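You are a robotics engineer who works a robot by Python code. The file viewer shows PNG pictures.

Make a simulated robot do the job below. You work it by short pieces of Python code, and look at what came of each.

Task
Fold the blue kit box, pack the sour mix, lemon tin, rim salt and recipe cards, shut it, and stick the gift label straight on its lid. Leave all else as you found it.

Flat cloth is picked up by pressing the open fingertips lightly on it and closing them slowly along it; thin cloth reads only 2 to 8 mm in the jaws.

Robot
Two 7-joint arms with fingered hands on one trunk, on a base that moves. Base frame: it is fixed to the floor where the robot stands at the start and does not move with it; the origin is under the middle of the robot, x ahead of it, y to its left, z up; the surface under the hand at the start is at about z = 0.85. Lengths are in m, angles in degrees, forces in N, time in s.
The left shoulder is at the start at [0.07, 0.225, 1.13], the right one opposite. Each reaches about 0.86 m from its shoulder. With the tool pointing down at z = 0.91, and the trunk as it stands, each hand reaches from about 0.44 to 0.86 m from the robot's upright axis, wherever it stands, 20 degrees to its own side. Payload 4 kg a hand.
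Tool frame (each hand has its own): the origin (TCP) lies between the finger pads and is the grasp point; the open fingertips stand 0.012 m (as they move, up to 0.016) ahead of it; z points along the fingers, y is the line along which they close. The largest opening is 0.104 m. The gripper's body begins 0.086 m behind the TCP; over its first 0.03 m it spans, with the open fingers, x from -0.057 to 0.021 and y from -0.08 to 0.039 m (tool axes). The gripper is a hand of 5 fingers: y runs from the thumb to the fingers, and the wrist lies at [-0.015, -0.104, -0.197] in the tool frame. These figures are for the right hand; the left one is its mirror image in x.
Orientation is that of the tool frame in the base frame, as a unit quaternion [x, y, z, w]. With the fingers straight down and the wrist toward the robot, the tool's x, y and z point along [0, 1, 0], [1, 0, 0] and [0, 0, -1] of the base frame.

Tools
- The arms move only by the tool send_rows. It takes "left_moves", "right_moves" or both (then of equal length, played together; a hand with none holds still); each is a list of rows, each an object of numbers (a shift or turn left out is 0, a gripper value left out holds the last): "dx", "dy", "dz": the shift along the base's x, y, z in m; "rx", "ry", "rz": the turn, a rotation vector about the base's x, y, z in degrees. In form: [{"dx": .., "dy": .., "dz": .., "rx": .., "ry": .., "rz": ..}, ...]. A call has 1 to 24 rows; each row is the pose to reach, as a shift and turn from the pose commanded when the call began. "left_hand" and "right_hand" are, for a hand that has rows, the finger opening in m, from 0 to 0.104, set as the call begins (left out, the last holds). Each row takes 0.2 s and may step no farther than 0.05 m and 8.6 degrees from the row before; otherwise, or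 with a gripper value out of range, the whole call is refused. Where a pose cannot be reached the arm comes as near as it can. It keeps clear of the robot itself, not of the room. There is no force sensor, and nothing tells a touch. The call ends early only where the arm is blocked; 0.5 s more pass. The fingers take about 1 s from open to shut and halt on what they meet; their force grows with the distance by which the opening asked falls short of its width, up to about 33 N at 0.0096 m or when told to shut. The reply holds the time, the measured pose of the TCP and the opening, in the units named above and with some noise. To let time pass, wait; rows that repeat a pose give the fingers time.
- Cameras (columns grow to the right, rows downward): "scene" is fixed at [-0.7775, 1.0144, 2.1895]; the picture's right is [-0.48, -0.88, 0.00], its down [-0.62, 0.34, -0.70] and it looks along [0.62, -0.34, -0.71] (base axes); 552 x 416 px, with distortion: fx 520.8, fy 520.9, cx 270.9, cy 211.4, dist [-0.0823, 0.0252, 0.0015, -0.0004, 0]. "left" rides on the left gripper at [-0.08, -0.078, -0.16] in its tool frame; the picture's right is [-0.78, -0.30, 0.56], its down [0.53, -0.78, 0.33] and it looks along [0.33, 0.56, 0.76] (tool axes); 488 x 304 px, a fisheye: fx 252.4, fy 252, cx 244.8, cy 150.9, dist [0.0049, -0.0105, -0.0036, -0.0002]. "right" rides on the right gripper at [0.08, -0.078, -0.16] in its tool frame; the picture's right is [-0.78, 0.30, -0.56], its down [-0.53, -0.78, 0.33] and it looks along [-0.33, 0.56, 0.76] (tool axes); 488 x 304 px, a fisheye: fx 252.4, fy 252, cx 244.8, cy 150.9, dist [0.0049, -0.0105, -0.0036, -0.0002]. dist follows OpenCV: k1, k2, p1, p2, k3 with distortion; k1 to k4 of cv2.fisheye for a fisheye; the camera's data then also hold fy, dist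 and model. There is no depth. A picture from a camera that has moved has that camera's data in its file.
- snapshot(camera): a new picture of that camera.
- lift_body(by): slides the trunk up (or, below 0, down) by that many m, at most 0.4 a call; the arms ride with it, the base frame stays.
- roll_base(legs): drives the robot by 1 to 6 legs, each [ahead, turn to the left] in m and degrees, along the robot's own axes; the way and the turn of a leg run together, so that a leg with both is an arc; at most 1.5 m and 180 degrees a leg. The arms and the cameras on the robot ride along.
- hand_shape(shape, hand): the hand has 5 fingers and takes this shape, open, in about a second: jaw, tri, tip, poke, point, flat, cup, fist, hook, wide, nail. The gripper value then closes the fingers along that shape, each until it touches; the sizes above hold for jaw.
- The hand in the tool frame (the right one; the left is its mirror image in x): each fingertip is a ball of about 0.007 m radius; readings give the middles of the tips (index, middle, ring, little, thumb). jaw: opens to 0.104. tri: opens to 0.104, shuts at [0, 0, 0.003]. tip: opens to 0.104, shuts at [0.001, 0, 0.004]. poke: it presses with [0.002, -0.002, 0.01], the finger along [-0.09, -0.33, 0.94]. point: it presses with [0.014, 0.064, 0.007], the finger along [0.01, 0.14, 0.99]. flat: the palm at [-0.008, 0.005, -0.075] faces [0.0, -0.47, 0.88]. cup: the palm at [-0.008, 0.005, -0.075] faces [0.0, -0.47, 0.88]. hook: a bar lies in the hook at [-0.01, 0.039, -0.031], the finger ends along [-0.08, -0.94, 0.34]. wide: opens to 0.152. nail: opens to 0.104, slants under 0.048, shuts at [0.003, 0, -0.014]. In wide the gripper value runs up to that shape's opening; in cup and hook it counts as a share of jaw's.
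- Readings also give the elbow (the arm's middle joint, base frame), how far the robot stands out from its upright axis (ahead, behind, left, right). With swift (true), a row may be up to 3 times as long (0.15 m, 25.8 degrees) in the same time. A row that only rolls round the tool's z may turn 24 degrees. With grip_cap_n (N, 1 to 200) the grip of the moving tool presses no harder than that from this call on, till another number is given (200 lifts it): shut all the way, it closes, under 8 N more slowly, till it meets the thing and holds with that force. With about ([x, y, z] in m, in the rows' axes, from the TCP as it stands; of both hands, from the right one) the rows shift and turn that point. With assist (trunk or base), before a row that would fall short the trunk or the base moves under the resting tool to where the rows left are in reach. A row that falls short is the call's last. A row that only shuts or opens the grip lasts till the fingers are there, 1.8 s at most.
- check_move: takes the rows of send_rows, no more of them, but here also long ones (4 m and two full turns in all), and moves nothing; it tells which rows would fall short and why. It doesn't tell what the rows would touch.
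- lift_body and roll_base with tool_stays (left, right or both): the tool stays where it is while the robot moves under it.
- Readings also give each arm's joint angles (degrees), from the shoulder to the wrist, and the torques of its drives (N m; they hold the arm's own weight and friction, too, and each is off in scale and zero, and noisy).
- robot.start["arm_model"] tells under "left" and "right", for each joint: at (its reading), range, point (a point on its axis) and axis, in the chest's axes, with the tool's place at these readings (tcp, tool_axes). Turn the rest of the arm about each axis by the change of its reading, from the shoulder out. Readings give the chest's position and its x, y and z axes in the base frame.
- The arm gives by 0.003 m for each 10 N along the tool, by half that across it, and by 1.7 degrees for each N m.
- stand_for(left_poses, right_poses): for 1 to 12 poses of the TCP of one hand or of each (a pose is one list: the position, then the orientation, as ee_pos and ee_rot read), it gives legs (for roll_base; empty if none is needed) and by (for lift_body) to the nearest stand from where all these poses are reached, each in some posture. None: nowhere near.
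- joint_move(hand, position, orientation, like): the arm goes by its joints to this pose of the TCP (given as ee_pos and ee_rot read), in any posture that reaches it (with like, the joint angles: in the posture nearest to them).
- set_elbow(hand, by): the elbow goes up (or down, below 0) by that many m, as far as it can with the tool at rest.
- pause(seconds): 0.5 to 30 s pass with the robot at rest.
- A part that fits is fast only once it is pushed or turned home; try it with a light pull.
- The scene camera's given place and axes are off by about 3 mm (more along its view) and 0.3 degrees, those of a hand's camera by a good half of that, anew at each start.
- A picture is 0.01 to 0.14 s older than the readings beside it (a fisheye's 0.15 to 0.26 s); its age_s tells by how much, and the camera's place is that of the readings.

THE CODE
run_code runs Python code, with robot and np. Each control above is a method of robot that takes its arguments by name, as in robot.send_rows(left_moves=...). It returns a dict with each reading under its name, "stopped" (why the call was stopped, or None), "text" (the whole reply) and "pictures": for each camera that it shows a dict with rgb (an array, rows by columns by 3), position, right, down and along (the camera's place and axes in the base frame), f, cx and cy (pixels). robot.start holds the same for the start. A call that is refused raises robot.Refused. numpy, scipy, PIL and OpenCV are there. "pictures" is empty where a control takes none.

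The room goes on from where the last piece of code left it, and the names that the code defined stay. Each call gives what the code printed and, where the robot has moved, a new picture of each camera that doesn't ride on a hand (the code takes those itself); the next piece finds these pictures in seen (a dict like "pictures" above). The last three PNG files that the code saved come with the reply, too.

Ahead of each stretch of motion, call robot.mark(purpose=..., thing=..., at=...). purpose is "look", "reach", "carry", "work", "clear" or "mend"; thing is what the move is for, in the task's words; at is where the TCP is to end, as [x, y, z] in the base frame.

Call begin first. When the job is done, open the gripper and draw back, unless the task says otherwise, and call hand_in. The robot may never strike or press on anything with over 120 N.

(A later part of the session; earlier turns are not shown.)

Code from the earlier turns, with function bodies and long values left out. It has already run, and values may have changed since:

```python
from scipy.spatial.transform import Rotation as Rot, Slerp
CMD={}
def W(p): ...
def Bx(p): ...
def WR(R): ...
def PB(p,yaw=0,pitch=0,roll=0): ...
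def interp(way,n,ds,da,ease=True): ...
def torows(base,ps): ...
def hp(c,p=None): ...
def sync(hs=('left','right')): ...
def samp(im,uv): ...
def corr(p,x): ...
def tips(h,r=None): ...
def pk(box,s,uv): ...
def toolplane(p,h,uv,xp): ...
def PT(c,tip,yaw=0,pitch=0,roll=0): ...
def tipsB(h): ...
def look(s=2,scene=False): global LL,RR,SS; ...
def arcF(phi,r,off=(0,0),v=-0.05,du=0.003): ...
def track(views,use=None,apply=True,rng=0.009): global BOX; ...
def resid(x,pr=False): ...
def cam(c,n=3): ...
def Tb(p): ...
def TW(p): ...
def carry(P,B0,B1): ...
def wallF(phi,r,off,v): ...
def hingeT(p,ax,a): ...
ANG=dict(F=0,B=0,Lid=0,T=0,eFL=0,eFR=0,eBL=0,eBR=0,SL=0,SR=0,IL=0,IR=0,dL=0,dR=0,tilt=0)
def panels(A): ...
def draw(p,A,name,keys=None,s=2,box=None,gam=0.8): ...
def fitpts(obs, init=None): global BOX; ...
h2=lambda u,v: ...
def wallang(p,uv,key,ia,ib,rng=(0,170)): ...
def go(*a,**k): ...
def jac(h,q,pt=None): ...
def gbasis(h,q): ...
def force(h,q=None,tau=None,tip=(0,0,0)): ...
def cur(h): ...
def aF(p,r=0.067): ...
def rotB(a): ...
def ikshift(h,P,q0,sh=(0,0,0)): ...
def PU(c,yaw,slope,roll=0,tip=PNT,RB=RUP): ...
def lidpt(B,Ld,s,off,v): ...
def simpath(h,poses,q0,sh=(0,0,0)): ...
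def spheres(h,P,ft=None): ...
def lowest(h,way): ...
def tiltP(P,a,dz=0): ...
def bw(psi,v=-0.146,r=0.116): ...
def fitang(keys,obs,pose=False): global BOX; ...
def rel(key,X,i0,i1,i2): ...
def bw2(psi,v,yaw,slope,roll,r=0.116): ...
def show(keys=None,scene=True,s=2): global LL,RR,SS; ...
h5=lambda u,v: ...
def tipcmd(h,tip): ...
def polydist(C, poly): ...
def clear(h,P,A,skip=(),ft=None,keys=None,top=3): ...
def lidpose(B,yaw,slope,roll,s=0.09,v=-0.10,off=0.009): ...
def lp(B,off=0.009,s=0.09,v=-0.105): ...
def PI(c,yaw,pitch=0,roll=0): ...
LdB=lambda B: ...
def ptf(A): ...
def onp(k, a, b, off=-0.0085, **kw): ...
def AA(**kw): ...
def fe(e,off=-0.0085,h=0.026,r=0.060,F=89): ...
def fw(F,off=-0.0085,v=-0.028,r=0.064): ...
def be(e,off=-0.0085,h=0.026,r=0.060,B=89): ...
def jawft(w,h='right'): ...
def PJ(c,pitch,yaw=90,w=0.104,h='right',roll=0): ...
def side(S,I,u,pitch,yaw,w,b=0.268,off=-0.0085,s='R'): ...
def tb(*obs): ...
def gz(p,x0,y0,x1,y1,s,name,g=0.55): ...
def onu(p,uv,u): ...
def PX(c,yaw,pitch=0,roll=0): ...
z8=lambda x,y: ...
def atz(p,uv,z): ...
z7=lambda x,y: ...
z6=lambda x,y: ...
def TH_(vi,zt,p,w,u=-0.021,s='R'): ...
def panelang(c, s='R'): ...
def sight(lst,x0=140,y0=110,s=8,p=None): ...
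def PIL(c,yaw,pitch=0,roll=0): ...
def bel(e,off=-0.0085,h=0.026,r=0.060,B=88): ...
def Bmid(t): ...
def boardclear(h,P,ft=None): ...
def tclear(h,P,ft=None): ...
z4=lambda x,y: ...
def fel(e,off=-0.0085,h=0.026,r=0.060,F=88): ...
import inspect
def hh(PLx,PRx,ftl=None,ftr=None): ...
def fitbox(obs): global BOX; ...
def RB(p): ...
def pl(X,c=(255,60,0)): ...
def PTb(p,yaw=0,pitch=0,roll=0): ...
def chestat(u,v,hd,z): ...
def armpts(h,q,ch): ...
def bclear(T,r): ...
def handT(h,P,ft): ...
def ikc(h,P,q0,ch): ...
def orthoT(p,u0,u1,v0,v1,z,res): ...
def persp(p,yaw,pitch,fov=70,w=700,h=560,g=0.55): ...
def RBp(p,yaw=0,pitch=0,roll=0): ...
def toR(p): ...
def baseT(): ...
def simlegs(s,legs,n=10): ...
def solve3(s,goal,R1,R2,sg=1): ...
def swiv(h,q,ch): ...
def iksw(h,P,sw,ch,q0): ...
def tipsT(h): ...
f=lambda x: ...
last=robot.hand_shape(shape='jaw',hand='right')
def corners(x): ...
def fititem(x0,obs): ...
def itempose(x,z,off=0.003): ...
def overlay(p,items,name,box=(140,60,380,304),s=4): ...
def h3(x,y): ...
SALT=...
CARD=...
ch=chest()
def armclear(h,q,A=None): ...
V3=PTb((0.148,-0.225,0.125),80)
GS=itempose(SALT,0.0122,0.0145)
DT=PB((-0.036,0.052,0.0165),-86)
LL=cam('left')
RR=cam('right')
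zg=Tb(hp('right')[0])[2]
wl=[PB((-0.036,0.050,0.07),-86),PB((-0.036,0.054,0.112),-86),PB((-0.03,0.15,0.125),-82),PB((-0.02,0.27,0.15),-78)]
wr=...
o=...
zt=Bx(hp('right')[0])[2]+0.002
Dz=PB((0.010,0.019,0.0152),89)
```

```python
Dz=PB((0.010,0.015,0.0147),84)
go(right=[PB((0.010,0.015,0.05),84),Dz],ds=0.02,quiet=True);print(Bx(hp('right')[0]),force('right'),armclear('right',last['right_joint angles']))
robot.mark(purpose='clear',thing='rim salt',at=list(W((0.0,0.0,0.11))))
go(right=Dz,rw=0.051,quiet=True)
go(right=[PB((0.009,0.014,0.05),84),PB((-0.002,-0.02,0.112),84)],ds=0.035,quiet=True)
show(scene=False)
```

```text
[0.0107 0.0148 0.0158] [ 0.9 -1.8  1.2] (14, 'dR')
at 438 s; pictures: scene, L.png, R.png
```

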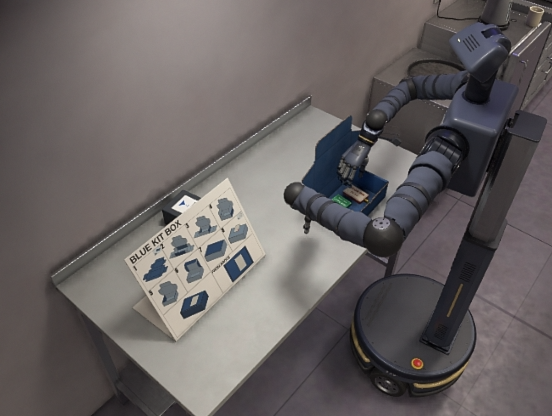

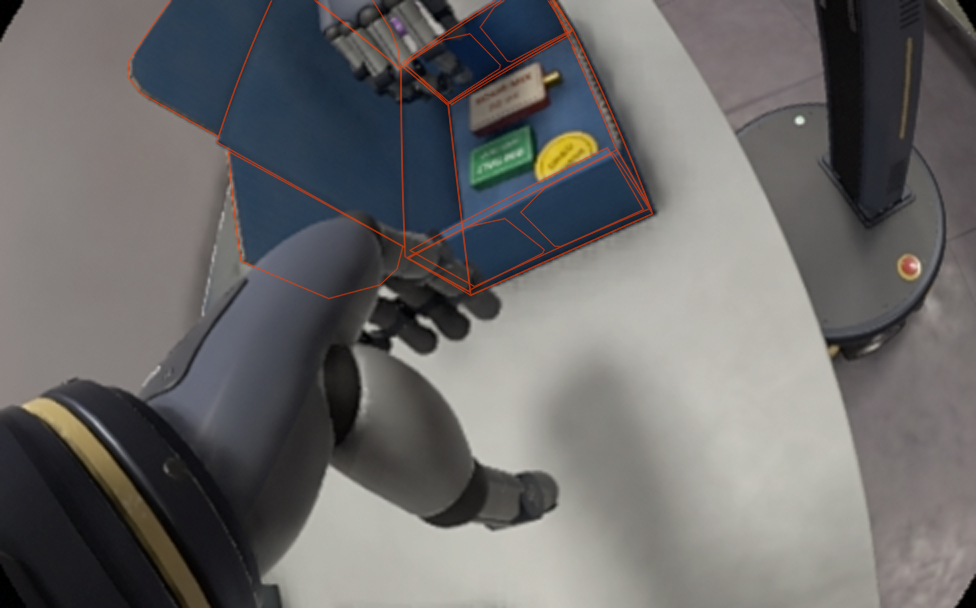

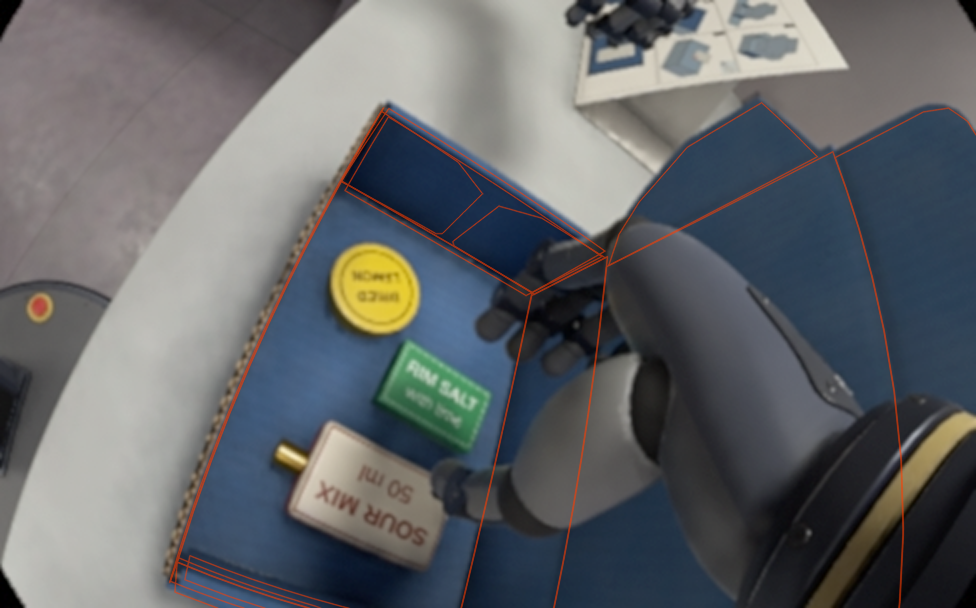

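```python
print('sour',[atz(RR,uv,0.021) for uv in ((165,209),(145,256),(213,285))])
GC1=itempose(CARD,0.04,0.004)
wr=[PB((-0.015,-0.12,0.12),82),V3,PTb((0.25,-0.345,0.10),90),GC1]
print(min(clear('right',P,ANG,ft=jawft(0.078),top=1)[0] for P in interp([CMD['right']]+wr,30,0.045,8)))
robot.mark(purpose='reach',thing='recipe cards',at=list(itempose(CARD,0.0115,0.004)[0]))
go(right=wr,rw=0.078,ds=0.042)
RR=cam('right');overlay(RR,[CARD],'R.png',(60,40,380,304),3);print(tipsT('right'))
```

```text
sour [array([-32.5, -26.1,  21. ]), array([-36.6, -78.8,  21. ]), array([ 42.6, -86.7,  21. ])]
(26, 'thumb', 'IR')
left box [-21.3 269.4 149.3] ypr [-77.9   0.1   0.1] err [-1.3 -0.6 -0.7] 0.2deg w 0.0692 jaw q [ 16  89 -32 110 120 -62 -77] elb [-320.  428.  430.]
right box [ 153.6 -378.4   40.9] ypr [93.7 -0.1  0.1] err [ 0.7 -0.2  0.9] 0.1deg w 0.0785 jaw q [ 55  65 -78  88 115 -57 -81] elb [ -81. -618.  351.]
[[ 322.  -336.7   37.2]
 [ 338.7 -335.1   36.7]
 [ 354.8 -333.2   40.8]
 [ 370.8 -329.9   56.3]
 [ 337.  -428.    37.4]]
at 442 s; pictures: scene, R.png
```

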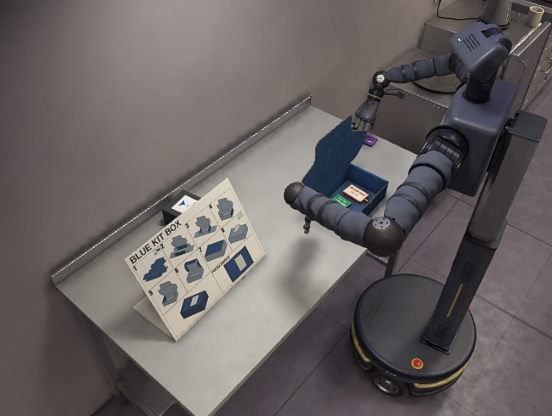

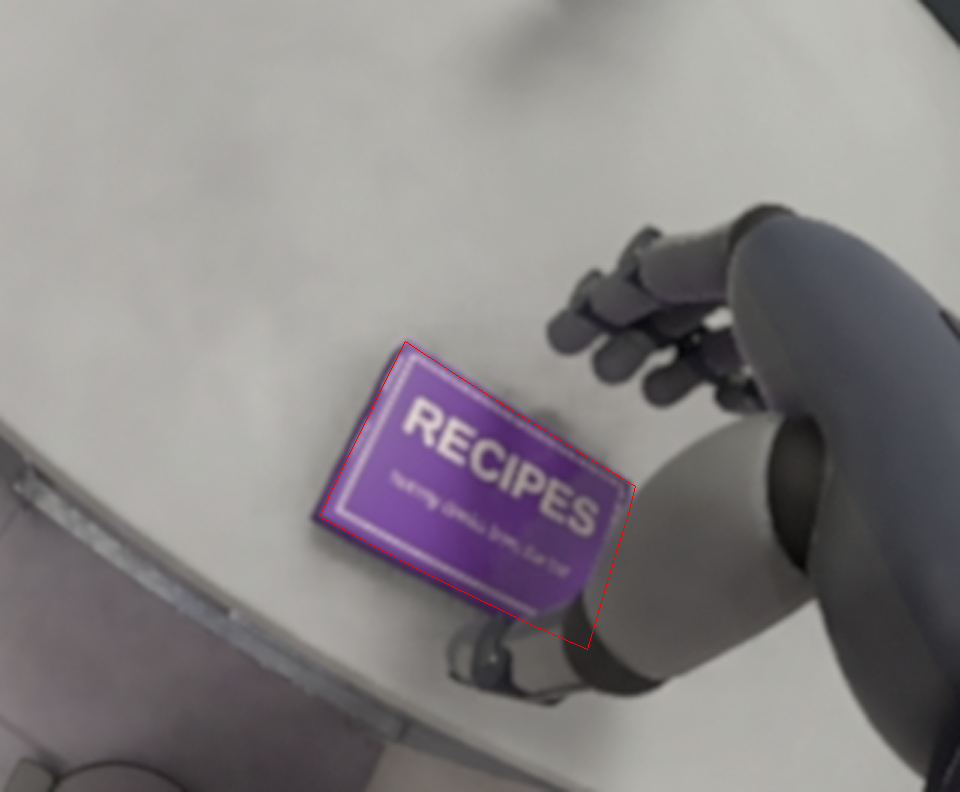

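```python
GC=itempose(CARD,0.0108,0.004)
go(right=GC,ds=0.016,quiet=True);print(tipsT('right'),force('right'))
go(right=GC,rw=0.0,grip_cap_n=14,quiet=True)
zg=Tb(hp('right')[0])[2];print(zg,last['right_width'],tipsT('right'),force('right'))
robot.mark(purpose='carry',thing='recipe cards',at=list(W((0.004,-0.05,0.033))))
go(right=itempose(CARD,0.035,0.004),ds=0.016,quiet=True)
print(last['right_width'],tipsT('right'))
RR=cam('right');gz(RR,140,100,340,300,4,'R.png',0.7)
```

```text
[[ 321.6 -336.6    9.5]
 [ 338.3 -335.     9. ]
 [ 354.4 -333.1   13.1]
 [ 370.4 -329.9   28.7]
 [ 336.5 -427.9    9.4]] [-0.6 -1.3  2.2]
0.013748109642695015 0.0554 [[ 322.8 -348.4    9.4]
 [ 340.2 -347.     9.6]
 [ 355.4 -346.8   14.5]
 [ 372.3 -356.5   26.1]
 [ 334.6 -419.2   10.3]] [-0.4 -2.8  1.3]
0.0508 [[ 322.3 -347.9   32.2]
 [ 340.9 -347.2   31.6]
 [ 356.8 -346.1   35.9]
 [ 372.3 -347.1   48. ]
 [ 334.9 -416.1   33.1]]
at 445 s; pictures: scene, R.png
```

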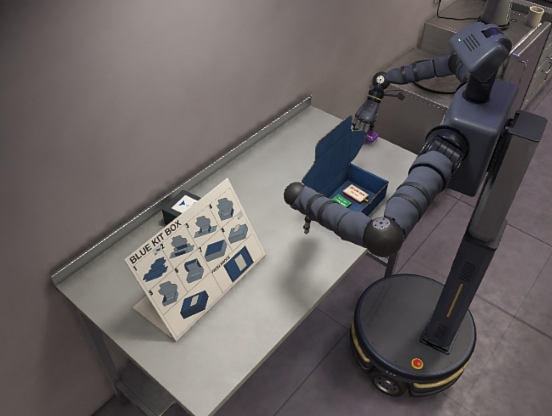

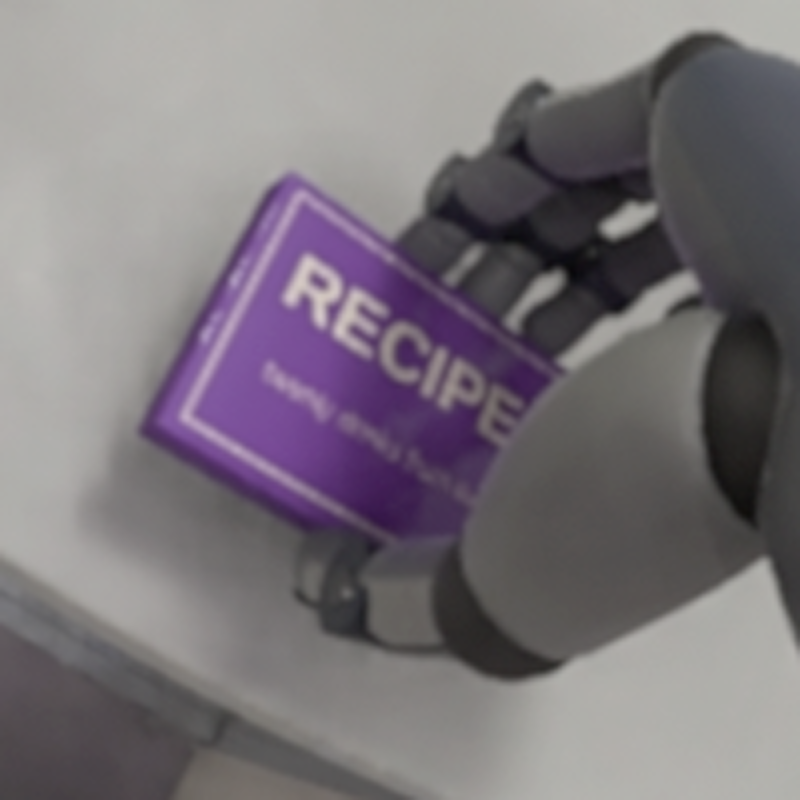

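```python
Dc=PB((0.001,-0.052,0.040),85)
wr=[PTb((0.26,-0.35,0.10),90),PTb((0.148,-0.235,0.125),82),PB((-0.008,-0.06,0.113),84),PB((0.001,-0.052,0.07),85),Dc]
print(min(clear('right',P,ANG,top=1)[0] for P in interp([CMD['right']]+wr,30,0.045,8)))
go(right=wr,ds=0.04)
f0=force('right');print(f0,last['right_width'])
go(right=PB((0.001,-0.052,0.033),85),ds=0.007,quiet=True);print(Bx(hp('right')[0]),force('right'))
LL=cam('left');RR=cam('right');gz(LL,190,0,340,110,6,'L.png',0.7);gz(RR,100,80,340,300,4,'R.png',0.7)
```

```text
(12, 'tMCP', 'IR')
left box [-20.9 269.6 149.2] ypr [-77.9   0.1   0.1] err [-0.9 -0.4 -0.8] 0.2deg w 0.0692 jaw q [ 16  89 -32 111 121 -62 -77] elb [-320.  430.  426.]
right box [  1.1 -51.4  40.3] ypr [85.1 -0.1  0.1] err [0.1 0.6 0.3] 0.1deg w 0.0502 jaw q [ 52  31 -88 116  48 -52   9] elb [   2. -468.  260.]
[ 0.8 -2.3  4.5] 0.0502
[ 0.001  -0.052   0.0331] [ 0.2 -1.4  1. ]
at 449 s; pictures: scene, L.png, R.png
```

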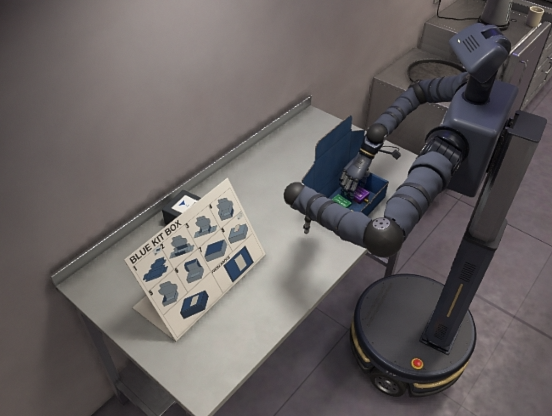

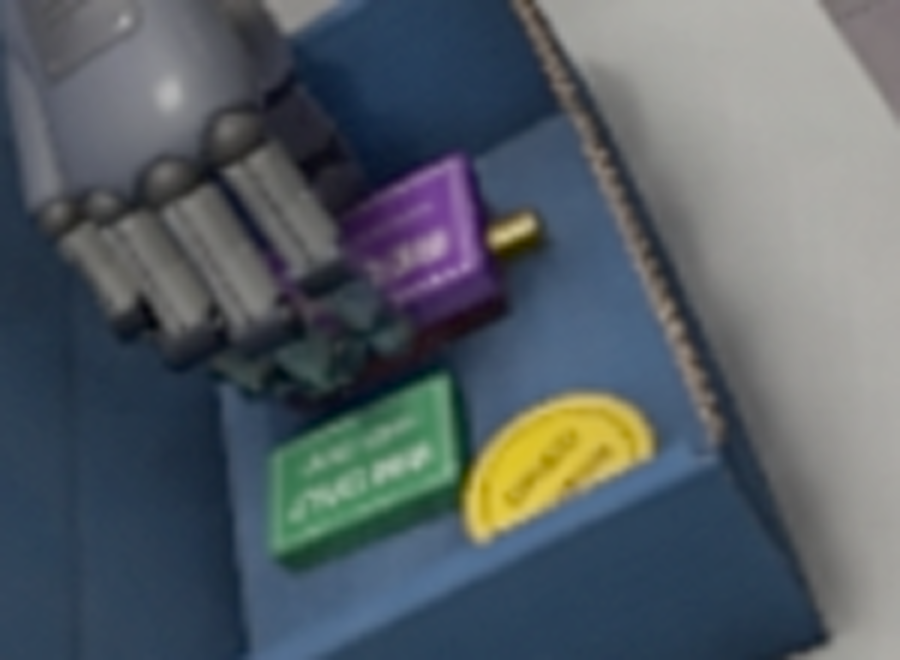

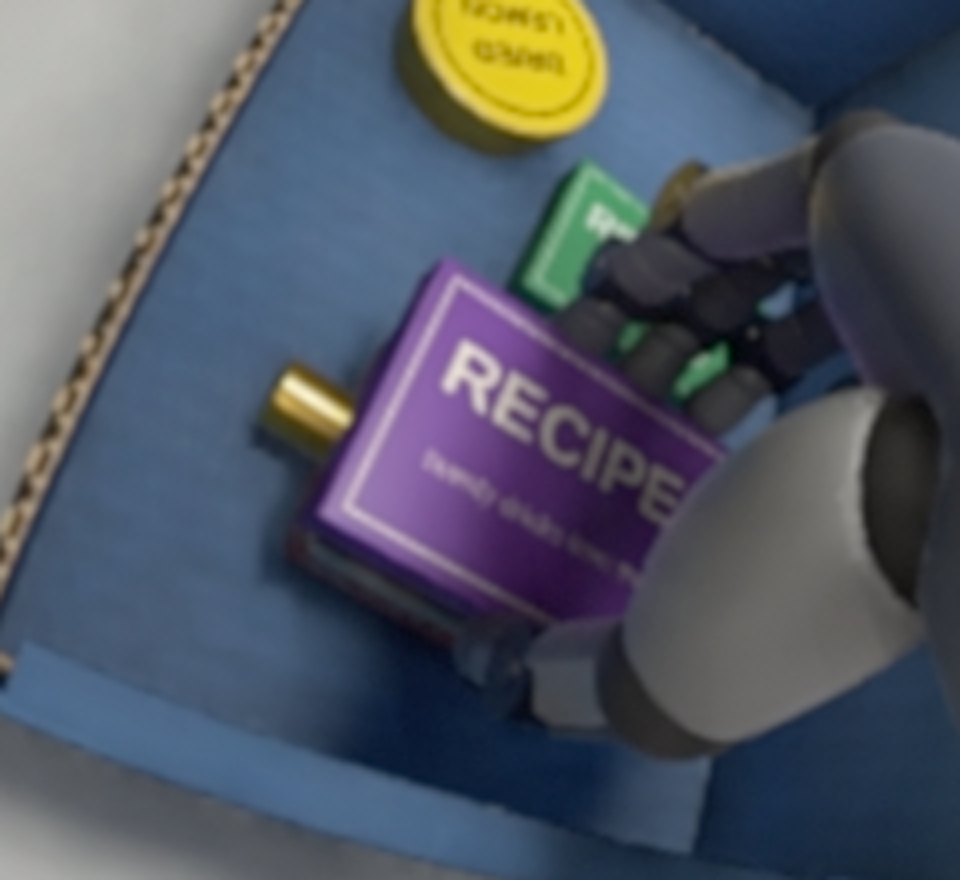

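```python
Dc=PB((0.001,-0.053,0.0305),85)
go(right=Dc,quiet=True);print(Bx(hp('right')[0]),force('right'))
robot.mark(purpose='clear',thing='recipe cards',at=list(W((-0.01,-0.06,0.115))))
go(right=Dc,rw=0.068,quiet=True)
go(right=[PB((0.0,-0.053,0.06),85),PB((-0.012,-0.06,0.115),84)],ds=0.035,quiet=True)
show()
```

```text
[ 0.0017 -0.0532  0.0339] [ 0.8 -1.2 -2.9]
at 452 s; pictures: scene, L.png, R.png, S.png
```

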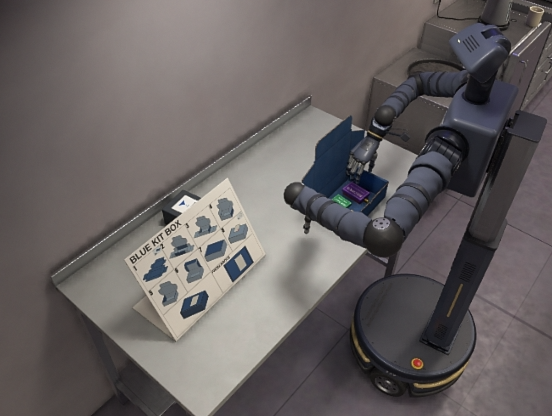

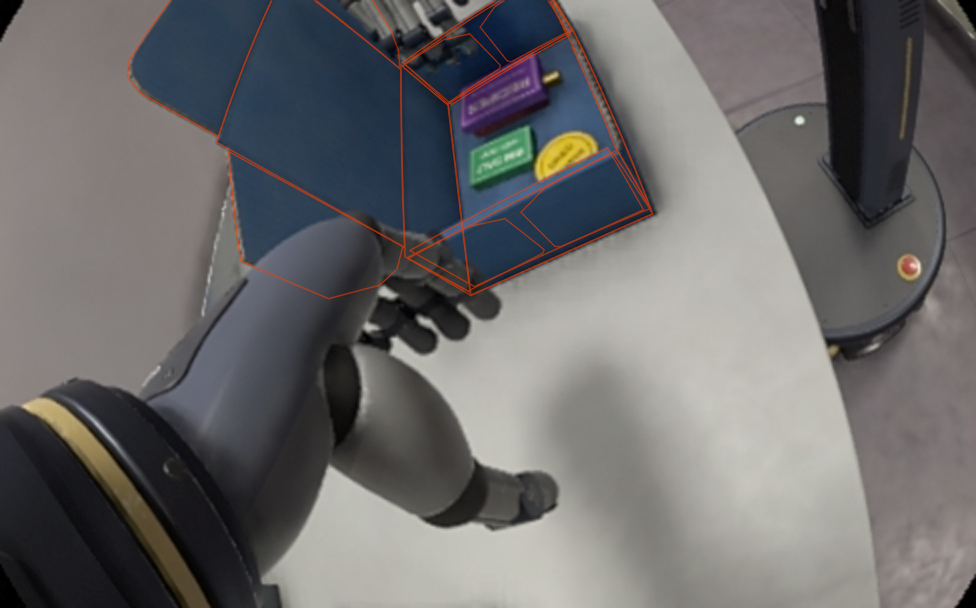

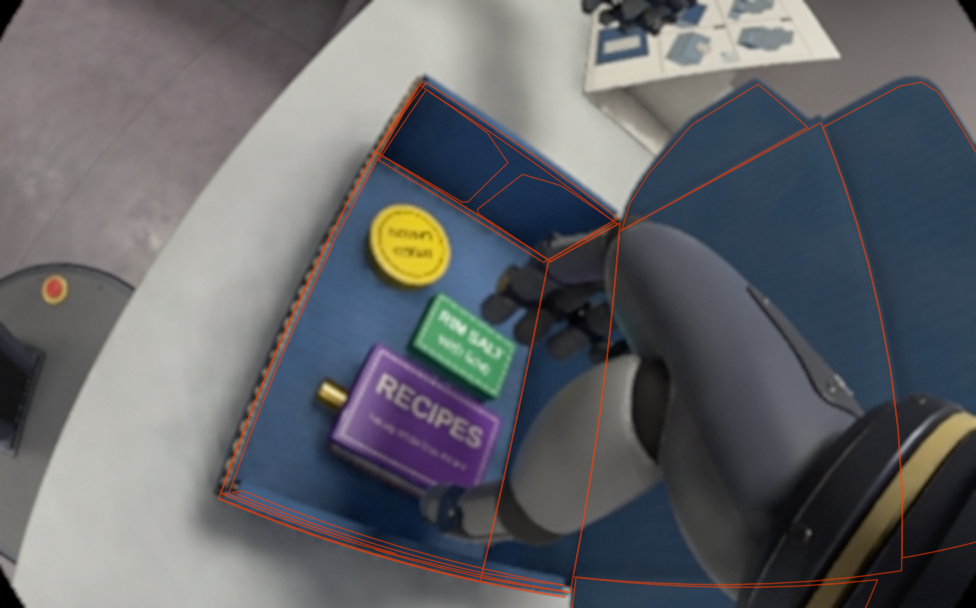

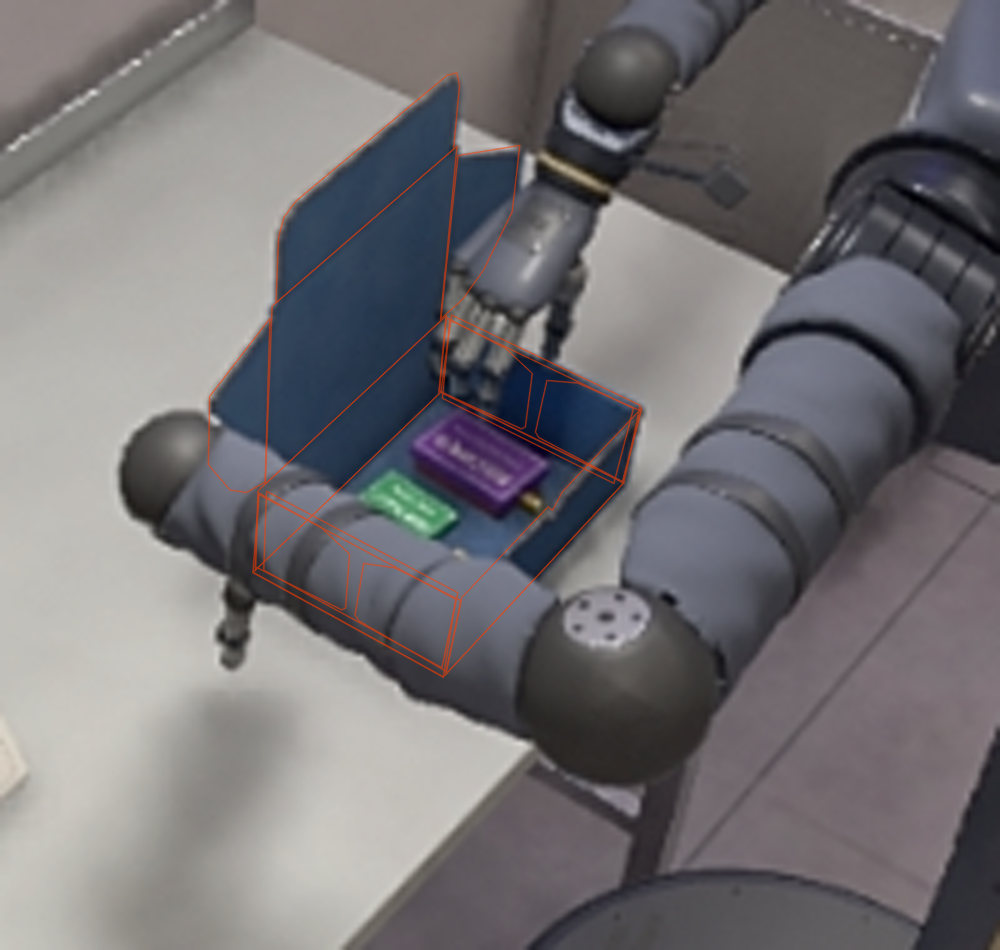

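```python
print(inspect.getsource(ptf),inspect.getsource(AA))
def rotv(ax,a): return Rot.from_rotvec(np.array(ax,float)*np.radians(a)).as_matrix()
def FP(h,dl,th,s=0.115,d=0.040,psi=15,tilt=18,lag=0,back=0.0,off=0.0):
    m=1 if h=='left' else -1;k='dL' if m==1 else 'dR'
    A=dict(ANG);A[k]=dl;A['Lid']=th;T=ptf(A)[k]
    R0=np.array([[0,1,0],[0,0,-1],[-1,0,0.]]).T
    R=rotv((1,0,0),-m*lag)@rotv((0,0,1),m*psi)@rotv((0,1,0),tilt)@R0
    p=np.array([0.159+s+back*np.cos(np.radians(psi)),m*(0.114+d+back*np.sin(np.radians(psi))),0.001-off])-R@[0,0,0.003]
    return (W((T@np.r_[p,1])[:3]),WR(T[:3,:3]@R))
b=baseT();hd=np.radians(b[2]);CS=[b[0]-0.155*np.cos(hd),b[1]-0.155*np.sin(hd),b[2],1.288];print(CS)
chC=chestat(*CS)
def armarm(ql,qr,ch):
    a,ra,_=armpts('left',ql,ch);b,rb,_=armpts('right',qr,ch);return round(1000*(np.linalg.norm(a[:,None]-b[None],axis=2)-ra[:,None]-rb[None]).min())
def study(psi,tilt,lagf,ch=chC,sw=-25):
    ql=np.array([45,20,-60,100,20,-85,-20.]);qr=np.array([45,20,-60,100,20,-85,40.])
    for dl,th in ((0,0),(25,0),(50,0),(75,0),(97,0),(95,25),(93,50)):
        A=dict(ANG);A.update(dL=dl,dR=dl,Lid=th);lag=lagf*max(dl-40,0)/57
        Pl=FP('left',dl,th,psi=psi,tilt=tilt,lag=lag);Pr=FP('right',dl,th,psi=psi,tilt=tilt,lag=lag)
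        ql,e=iksw('left',Pl,sw,ch,ql);qr,e2=iksw('right',Pr,sw,ch,qr);fl=jawft(0.003,'left');fr=jawft(0.003)
        print(dl,th,(Bx(Pr[0])*1000).round(),hh(Pl,Pr,fl,fr),armarm(ql,qr,ch),clear('right',Pr,A,('index','middle','ring','little','thumb'),fr,top=2),ql.round(),qr.round(),round(e+e2,3))
study(15,18,0);study(15,18,20)
```

```text
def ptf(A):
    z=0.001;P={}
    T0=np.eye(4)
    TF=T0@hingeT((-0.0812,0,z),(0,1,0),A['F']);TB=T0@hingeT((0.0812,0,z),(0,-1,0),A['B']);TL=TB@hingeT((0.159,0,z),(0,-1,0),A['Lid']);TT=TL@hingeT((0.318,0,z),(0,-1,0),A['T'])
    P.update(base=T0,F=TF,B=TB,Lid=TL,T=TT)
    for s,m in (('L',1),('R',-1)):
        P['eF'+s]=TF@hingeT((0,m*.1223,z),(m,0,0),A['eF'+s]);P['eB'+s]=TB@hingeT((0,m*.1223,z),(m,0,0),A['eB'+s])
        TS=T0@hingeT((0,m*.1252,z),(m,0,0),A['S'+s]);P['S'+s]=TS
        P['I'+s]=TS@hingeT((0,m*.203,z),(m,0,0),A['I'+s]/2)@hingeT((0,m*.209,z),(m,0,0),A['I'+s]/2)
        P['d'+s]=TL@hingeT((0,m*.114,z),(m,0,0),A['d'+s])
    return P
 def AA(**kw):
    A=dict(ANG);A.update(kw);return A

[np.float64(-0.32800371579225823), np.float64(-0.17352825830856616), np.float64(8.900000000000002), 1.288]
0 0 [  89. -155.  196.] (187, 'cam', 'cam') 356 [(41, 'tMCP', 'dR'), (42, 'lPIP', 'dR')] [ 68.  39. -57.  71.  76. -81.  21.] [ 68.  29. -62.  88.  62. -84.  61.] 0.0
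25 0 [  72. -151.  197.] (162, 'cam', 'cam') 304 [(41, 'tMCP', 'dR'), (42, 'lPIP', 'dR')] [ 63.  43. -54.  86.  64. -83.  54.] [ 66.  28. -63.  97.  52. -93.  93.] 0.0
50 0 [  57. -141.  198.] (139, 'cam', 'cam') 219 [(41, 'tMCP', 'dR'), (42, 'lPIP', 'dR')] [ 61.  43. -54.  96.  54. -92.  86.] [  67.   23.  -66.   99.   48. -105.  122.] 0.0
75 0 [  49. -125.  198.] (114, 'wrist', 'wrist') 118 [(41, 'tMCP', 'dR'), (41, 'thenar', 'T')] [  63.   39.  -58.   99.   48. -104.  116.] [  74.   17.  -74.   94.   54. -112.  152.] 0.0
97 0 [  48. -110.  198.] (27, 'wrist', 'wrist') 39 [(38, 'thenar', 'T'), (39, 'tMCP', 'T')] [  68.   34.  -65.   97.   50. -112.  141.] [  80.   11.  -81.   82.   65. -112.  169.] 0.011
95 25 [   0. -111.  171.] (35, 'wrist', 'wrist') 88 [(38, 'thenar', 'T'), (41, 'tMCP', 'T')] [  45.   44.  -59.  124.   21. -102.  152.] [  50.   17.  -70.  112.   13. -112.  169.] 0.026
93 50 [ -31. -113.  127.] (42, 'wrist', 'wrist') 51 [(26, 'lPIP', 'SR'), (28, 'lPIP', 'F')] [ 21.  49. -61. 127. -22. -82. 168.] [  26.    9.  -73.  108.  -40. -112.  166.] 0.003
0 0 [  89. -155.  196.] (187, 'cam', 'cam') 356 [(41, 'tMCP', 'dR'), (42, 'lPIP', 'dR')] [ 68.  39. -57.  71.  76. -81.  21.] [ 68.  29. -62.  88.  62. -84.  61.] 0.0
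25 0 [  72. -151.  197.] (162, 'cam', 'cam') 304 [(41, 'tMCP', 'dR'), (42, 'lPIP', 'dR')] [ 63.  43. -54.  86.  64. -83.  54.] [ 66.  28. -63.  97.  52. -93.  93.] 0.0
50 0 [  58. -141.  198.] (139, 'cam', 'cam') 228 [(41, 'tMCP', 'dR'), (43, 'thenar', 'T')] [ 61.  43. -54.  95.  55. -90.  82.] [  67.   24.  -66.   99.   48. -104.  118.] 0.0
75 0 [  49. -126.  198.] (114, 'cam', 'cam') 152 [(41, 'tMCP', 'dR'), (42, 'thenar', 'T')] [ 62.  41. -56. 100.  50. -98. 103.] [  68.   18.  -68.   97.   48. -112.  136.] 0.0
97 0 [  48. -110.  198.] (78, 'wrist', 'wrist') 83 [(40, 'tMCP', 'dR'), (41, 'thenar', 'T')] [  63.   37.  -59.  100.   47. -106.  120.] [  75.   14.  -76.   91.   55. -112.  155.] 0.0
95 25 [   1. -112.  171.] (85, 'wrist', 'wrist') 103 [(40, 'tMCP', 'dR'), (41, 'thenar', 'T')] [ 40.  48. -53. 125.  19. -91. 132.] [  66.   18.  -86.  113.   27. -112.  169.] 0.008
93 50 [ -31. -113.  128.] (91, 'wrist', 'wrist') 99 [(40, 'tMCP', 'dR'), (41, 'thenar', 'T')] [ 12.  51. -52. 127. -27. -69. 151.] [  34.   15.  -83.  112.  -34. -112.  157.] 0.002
at 452 s; pictures: none, as the robot has not moved
```

```python
def FP(h,dl,th,s=0.115,d=0.040,psi=15,tilt=18,lag=0,back=0.0,off=0.0,pron=False):
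    m=1 if h=='left' else -1;k='dL' if m==1 else 'dR'
    A=dict(ANG);A[k]=dl;A['Lid']=th;T=ptf(A)[k]
    R0=np.array([[0,-1,0],[0,0,1],[-1,0,0.]]).T if pron else np.array([[0,1,0],[0,0,-1],[-1,0,0.]]).T
    R=rotv((1,0,0),-m*lag)@rotv((0,0,1),m*psi)@rotv((0,1,0),tilt)@R0
    p=np.array([0.159+s+back*np.cos(np.radians(psi)),m*(0.114+d+back*np.sin(np.radians(psi))),0.001-off])-R@[0,0,0.003]
    return (W((T@np.r_[p,1])[:3]),WR(T[:3,:3]@R))
def study(psi,tiltf,lagf,ch=chC,sw=-25,pron=False,d=0.04,tilt0=None):
    ql=np.array([45,20,-60,100,20,-85,-20.]);qr=np.array([45,20,-60,100,20,-85,40.])
    if pron: ql=np.array([50,50,-60,70,120,-90,-130.]);qr=np.array([50,50,-60,70,120,-90,-110.])
    for dl,th in ((0,0),(50,0),(97,0),(95,25),(93,48)):
        A=dict(ANG);A.update(dL=dl,dR=dl,Lid=th);lag=lagf*max(dl-30,0)/67;tilt=tiltf if tilt0 is None else tilt0+(tiltf-tilt0)*dl/97
        Pl=FP('left',dl,th,psi=psi,tilt=tilt,lag=lag,pron=pron,d=d);Pr=FP('right',dl,th,psi=psi,tilt=tilt,lag=lag,pron=pron,d=d)
        ql,e=iksw('left',Pl,sw,ch,ql);qr,e2=iksw('right',Pr,sw,ch,qr);fl=jawft(0.003,'left');fr=jawft(0.003)
        print(dl,th,hh(Pl,Pr,fl,fr),armarm(ql,qr,ch),clear('right',Pr,A,('index','middle','ring','thumb')+(() if pron else ('little',)),fr,top=2),tclear('right',Pr,fr),ql.round(),qr.round(),round(e+e2,3))
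print('natural, here, more lag');study(15,12,35)
print('natural, centred');study(15,15,20,chestat(-0.35,-0.02,2,1.288))
print('pronated, here');study(35,0,0,pron=True,d=0.048)
print('pronated, here, lag');study(35,-15,15,pron=True,d=0.048,tilt0=-15)
```

```text
natural, here, more lag
0 0 (185, 'cam', 'cam') 354 [(40, 'lPIP', 'dR'), (42, 'tMCP', 'dR')] ('ring', 179) [ 65.  42. -55.  78.  73. -76.  25.] [ 66.  30. -62.  94.  56. -82.  65.] 0.0
50 0 (111, 'cam', 'cam') 215 [(42, 'tMCP', 'dR'), (44, 'palm', 'dR')] ('ring', 181) [ 60.  44. -54.  99.  50. -88.  78.] [  66.   23.  -66.  101.   43. -104.  113.] 0.0
97 0 (47, 'cam', 'cam') 83 [(38, 'iMCP', 'T'), (39, 'tMCP', 'dR')] ('ring', 182) [  62.   38.  -58.  103.   43. -102.  106.] [  74.   15.  -76.   94.   49. -112.  141.] 0.0
95 25 (50, 'cam', 'cam') 92 [(39, 'iMCP', 'T'), (39, 'tMCP', 'dR')] ('ring', 148) [ 38.  49. -53. 127.  13. -88. 119.] [  76.   16.  -98.  113.   31. -112.  167.] 0.002
93 48 (52, 'cam', 'cam') 97 [(39, 'iMCP', 'T'), (39, 'tMCP', 'dR')] ('little', 101) [ 13.  51. -52. 127. -31. -69. 139.] [  34.   15.  -83.  111.  -38. -112.  143.] 0.002
natural, centred
0 0 (186, 'cam', 'cam') 355 [(41, 'lPIP', 'dR'), (42, 'tMCP', 'dR')] ('ring', 179) [ 66.  35. -59.  84.  66. -79.  44.] [ 66.  37. -58.  85.  67. -79.  43.] 0.0
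50 0 (124, 'cam', 'cam') 218 [(41, 'tMCP', 'dR'), (44, 'lPIP', 'dR')] ('ring', 181) [ 64.  34. -61. 100.  48. -97. 100.] [ 64.  35. -60. 101.  48. -97.  99.] 0.0
97 0 (56, 'wrist', 'wrist') 60 [(40, 'tMCP', 'dR'), (42, 'thenar', 'T')] ('ring', 181) [  70.   24.  -70.   96.   48. -112.  139.] [  70.   26.  -69.   98.   49. -112.  138.] 0.001
95 25 (62, 'wrist', 'wrist') 66 [(40, 'tMCP', 'dR'), (42, 'thenar', 'T')] ('ring', 146) [  54.   30.  -73.  121.   15. -111.  150.] [  53.   32.  -72.  122.   15. -111.  150.] 0.0
93 48 (69, 'wrist', 'wrist') 72 [(41, 'tMCP', 'dR'), (43, 'thenar', 'T')] ('little', 95) [  43.   33.  -88.  122.  -23. -105.  163.] [  42.   35.  -87.  123.  -23. -105.  162.] 0.0
pronated, here
0 0 (257, 'little', 'little') 410 [(4, 'little', 'dR'), (16, 'little', 'Lid')] ('index', 182) [  82.   28.  -79.   41.  115. -112. -169.] [  76.   14.  -65.   36.  112. -112. -155.] 0.035
50 0 (215, 'lPIP', 'lPIP') 468 [(4, 'little', 'dR'), (16, 'little', 'Lid')] ('index', 183) [  63.   43.  -53.   67.  114.  -92. -128.] [ 59.  38. -58.  94. 100. -65. -91.] 0.0
97 0 (80, 'iPIP', 'iPIP') 303 [(4, 'little', 'dR'), (11, 'little', 'Lid')] ('index', 183) [ 47.  52. -45. 105.  80. -58. -63.] [ 59.  32. -66. 113.  42. -65. -12.] 0.0
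95 25 (85, 'iPIP', 'iPIP') 314 [(4, 'little', 'dR'), (12, 'little', 'Lid')] ('index', 153) [ 10.  55. -24. 120.  66. -32. -80.] [ 47.  35. -78. 126.  -4. -62.  -2.] 0.0
93 48 (90, 'iPIP', 'iPIP') 325 [(4, 'little', 'dR'), (12, 'little', 'Lid')] ('cam', 51) [-11.  48. -18. 114. -51.  13.   6.] [ 38.  35. -92. 119. -50. -59.  11.] 0.0
pronated, here, lag
0 0 (253, 'little', 'little') 431 [(6, 'little', 'dR'), (16, 'little', 'Lid')] ('index', 180) [  75.   29.  -59.   44.  100. -112. -169.] [  70.   26.  -62.   64.  108.  -95. -142.] 0.017
50 0 (192, 'lPIP', 'lPIP') 424 [(8, 'little', 'dR'), (18, 'little', 'Lid')] ('index', 181) [  60.   47.  -51.   81.  103.  -83. -121.] [ 60.  37. -60. 101.  82. -67. -79.] 0.0
97 0 (75, 'iPIP', 'iPIP') 249 [(13, 'little', 'Lid'), (13, 'little', 'dR')] ('index', 181) [ 52.  49. -49. 106.  74. -67. -67.] [ 63.  27. -67. 109.  47. -75. -23.] 0.0
95 25 (79, 'iPIP', 'iPIP') 258 [(13, 'little', 'Lid'), (13, 'little', 'dR')] ('index', 151) [ 16.  56. -30. 124.  50. -42. -72.] [ 51.  30. -79. 125.   4. -74. -14.] 0.0
93 48 (84, 'iPIP', 'iPIP') 267 [(13, 'little', 'dR'), (14, 'little', 'Lid')] ('cam', 65) [ -9.  50. -23. 120.  33.  -8. -87.] [ 43.  30. -96. 119. -39. -72.  -4.] 0.0
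at 452 s; pictures: none, as the robot has not moved
```

```python
def back(dist,z):
    b=baseT();hd=np.radians(b[2]);return chestat(b[0]-dist*np.cos(hd),b[1]-dist*np.sin(hd),b[2],z)
def tuckP(th,T,pitch,d=0.054,yaw=0,v=0.0):
    c=onp('T',0.318+d,v,0.0,Lid=th,T=T);return PT(c,[-0.003,0,0.003],yaw,pitch,0)
BS=PT((0.0925,0.0,0.066),[-0.003,0,0.003],-87,0,0)
def later(ch):
    q,e=iksw('left',BS,-25,ch,[50,25,-52,67,82,-73,-65]);print(' backstop',q.round(),round(e,3))
    q=np.array([30,30,-60,110,0,-40,40.])
    for th,T,p in ((50,0,55),(46,60,80),(58,104,50)):
        q,e=iksw('right',tuckP(th,T,p),-25,ch,q);Tt,r,el=armpts('right',q,ch);print(' tuck',q.round(),round(e,3),el.round(2),tclear('right',tuckP(th,T,p),jawft(0.003)))
for dist,z in ((0.155,1.288),(0.13,1.36)):
    print('natural',dist,z);study(15,30,15,back(dist,z),tilt0=15);later(back(dist,z))
def studyp(ch,psi=40,lag0=-25,tilt=-10):
    ql=np.array([50,50,-60,70,120,-90,-130.]);qr=np.array([50,50,-60,70,120,-90,-110.])
    for dl,th in ((0,0),(50,0),(97,0),(95,25),(93,48)):
        lag=lag0*(1-dl/97);A=AA(dL=dl,dR=dl,Lid=th)
        Pl=FP('left',dl,th,psi=psi,tilt=tilt,lag=lag,pron=True,d=0.05);Pr=FP('right',dl,th,psi=psi,tilt=tilt,lag=lag,pron=True,d=0.05)
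        ql,e=iksw('left',Pl,-25,ch,ql);qr,e2=iksw('right',Pr,-25,ch,qr);fl=jawft(0.003,'left');fr=jawft(0.003)
        print(dl,th,hh(Pl,Pr,fl,fr),clear('right',Pr,A,('index','middle','ring','thumb'),fr,top=2),ql.round(),qr.round(),round(e+e2,3))
print('pronated');studyp(back(0.13,1.33))
```

```text
natural 0.155 1.288
0 0 (186, 'cam', 'cam') 355 [(41, 'lPIP', 'dR'), (42, 'tMCP', 'dR')] ('ring', 179) [ 67.  40. -56.  75.  74. -78.  23.] [ 67.  30. -62.  91.  59. -83.  63.] 0.0
50 0 (162, 'cam', 'cam') 258 [(40, 'tMCP', 'dR'), (43, 'thenar', 'T')] ('ring', 179) [ 63.  43. -54.  91.  60. -90.  78.] [  67.   26.  -65.   98.   53. -100.  115.] 0.0
97 0 (158, 'wrist', 'wrist') 162 [(39, 'tMCP', 'dR'), (39, 'thenar', 'T')] ('ring', 179) [ 63.  40. -56.  97.  58. -99. 121.] [  69.   19.  -67.   95.   55. -108.  155.] 0.0
95 25 (162, 'wrist', 'wrist') 166 [(39, 'tMCP', 'dR'), (39, 'thenar', 'T')] ('little', 142) [ 36.  52. -46. 124.  31. -81. 130.] [  58.   22.  -77.  118.   23. -109.  167.] 0.0
93 48 (167, 'wrist', 'wrist') 170 [(39, 'tMCP', 'dR'), (39, 'thenar', 'T')] ('little', 92) [  5.  53. -38. 127. -11. -56. 143.] [  43.   21.  -89.  119.  -19. -108.  169.] 0.0
 backstop [ 63.  18. -65.  50.  96. -72. -73.] 0.0
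 tuck [  44.   -3.  -93.  107.  -52. -112.   76.] 0.001 [-0.01 -0.31  0.2 ] ('tMCP', 203)
 tuck [  41.   -3. -106.   86.  -74. -112.   91.] 0.0 [-0.03 -0.32  0.19] ('wrist', 119)
 tuck [  46.   -3. -104.   95.  -39. -112.   97.] 0.0 [-0.   -0.32  0.21] ('thumb', 102)
natural 0.13 1.36
0 0 (186, 'cam', 'cam') 355 [(41, 'lPIP', 'dR'), (42, 'tMCP', 'dR')] ('ring', 179) [ 56.  42. -53.  79.  70. -73.  23.] [ 58.  31. -64.  95.  52. -77.  65.] 0.0
50 0 (162, 'cam', 'cam') 258 [(40, 'tMCP', 'dR'), (43, 'thenar', 'T')] ('ring', 179) [ 51.  44. -52.  95.  54. -84.  79.] [ 59.  27. -68. 101.  46. -95. 118.] 0.0
97 0 (158, 'wrist', 'wrist') 162 [(39, 'tMCP', 'dR'), (39, 'thenar', 'T')] ('ring', 179) [ 52.  42. -56. 101.  51. -94. 122.] [  61.   21.  -72.   99.   49. -102.  158.] 0.0
95 25 (162, 'wrist', 'wrist') 166 [(39, 'tMCP', 'dR'), (39, 'thenar', 'T')] ('little', 142) [ 23.  51. -46. 122.  20. -73. 131.] [  49.   22.  -81.  116.   12. -104.  169.] 0.0
93 48 (167, 'wrist', 'wrist') 171 [(39, 'tMCP', 'dR'), (39, 'thenar', 'T')] ('little', 92) [ -3.  50. -40. 120. -25. -48. 151.] [ 30.  21. -86. 111. -31. -99. 169.] 0.001
 backstop [ 56.  18. -66.  50.  94. -66. -77.] 0.0
 tuck [  38.   -2. -100.  100.  -55. -112.   86.] 0.001 [-0.01 -0.32  0.25] ('tMCP', 203)
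 tuck [  32.   -5. -108.   73.  -78. -112.  101.] 0.001 [-0.05 -0.31  0.23] ('wrist', 119)
 tuck [  42.   -5. -113.   84.  -38. -112.  108.] 0.0 [-0.   -0.3   0.26] ('thumb', 102)
pronated
0 0 (257, 'little', 'little') [(-1, 'little', 'dR'), (13, 'little', 'Lid')] [  65.   36.  -56.   50.  109. -101. -159.] [  57.   37.  -58.   84.  104.  -73. -122.] 0.0
50 0 (187, 'iPIP', 'iPIP') [(3, 'little', 'dR'), (16, 'little', 'Lid')] [  42.   52.  -41.   94.   99.  -68. -111.] [ 49.  41. -59. 113.  63. -56. -60.] 0.0
97 0 (67, 'iPIP', 'iPIP') [(7, 'little', 'dR'), (15, 'little', 'Lid')] [ 37.  51. -44. 116.  55. -58. -50.] [ 56.  27. -73. 116.  26. -76.  -4.] 0.0
95 25 (72, 'iPIP', 'iPIP') [(7, 'little', 'dR'), (15, 'little', 'Lid')] [  1.  53. -29. 125.  21. -28. -49.] [ 47.  28. -91. 123. -20. -78.   7.] 0.0
93 48 (76, 'iPIP', 'iPIP') [(7, 'little', 'dR'), (16, 'little', 'Lid')] [ -16.   45.  -27.  112.   48.   13. -103.] [  40.   25. -107.  109.  -57.  -82.   18.] 0.0
at 452 s; pictures: none, as the robot has not moved
```

```python
robot.mark(purpose='reach',thing='blue kit box lid dust flaps',at=list(FP('right',12,0)[0]))
last=robot.roll_base(legs=[[-0.15,0]]);print(last['stopped'],baseT());sync()
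PAR={'left':dict(t0=12,t1=24,lag=15),'right':dict(t0=15,t1=30,lag=28)}
def FQ(h,dl,th,**k):
    p=PAR[h];x=min(max(dl,0),97)/97
    return FP(h,dl,th,tilt=p['t0']+(p['t1']-p['t0'])*x,lag=p['lag']*max(x-0.3,0)/0.7,**k)
seq=[(0,12,0),(25,28,0),(50,50,0),(75,75,0),(97,97,0),(95,95,25),(93,93,50)]
wl=[FQ('left',0,0,back=0.05)]+[FQ('left',a,t) for a,b,t in seq];wr=[FQ('right',12,0,back=0.05)]+[FQ('right',b,t) for a,b,t in seq]
r=robot.check_move(left_moves=torows(CMD['left'],wl),right_moves=torows(CMD['right'],wr));print(r['text'] if isinstance(r,dict) else r)
show()
```

```text
None [-0.3179 -0.1704  8.9   ]
every row is in reach
left fingertips at the last pose, as now bent (base frame): [[0.218, 0.239, 0.979], [0.21, 0.239, 0.965], [0.198, 0.24, 0.952], [0.18, 0.244, 0.944], [0.206, 0.157, 0.979]]
right fingertips at the last pose, as now bent (base frame): [[0.334, -0.022, 0.981], [0.33, -0.032, 0.966], [0.326, -0.044, 0.954], [0.317, -0.059, 0.949], [0.257, 0.01, 0.973]]
at 454 s; pictures: scene, L.png, R.png, S.png
```

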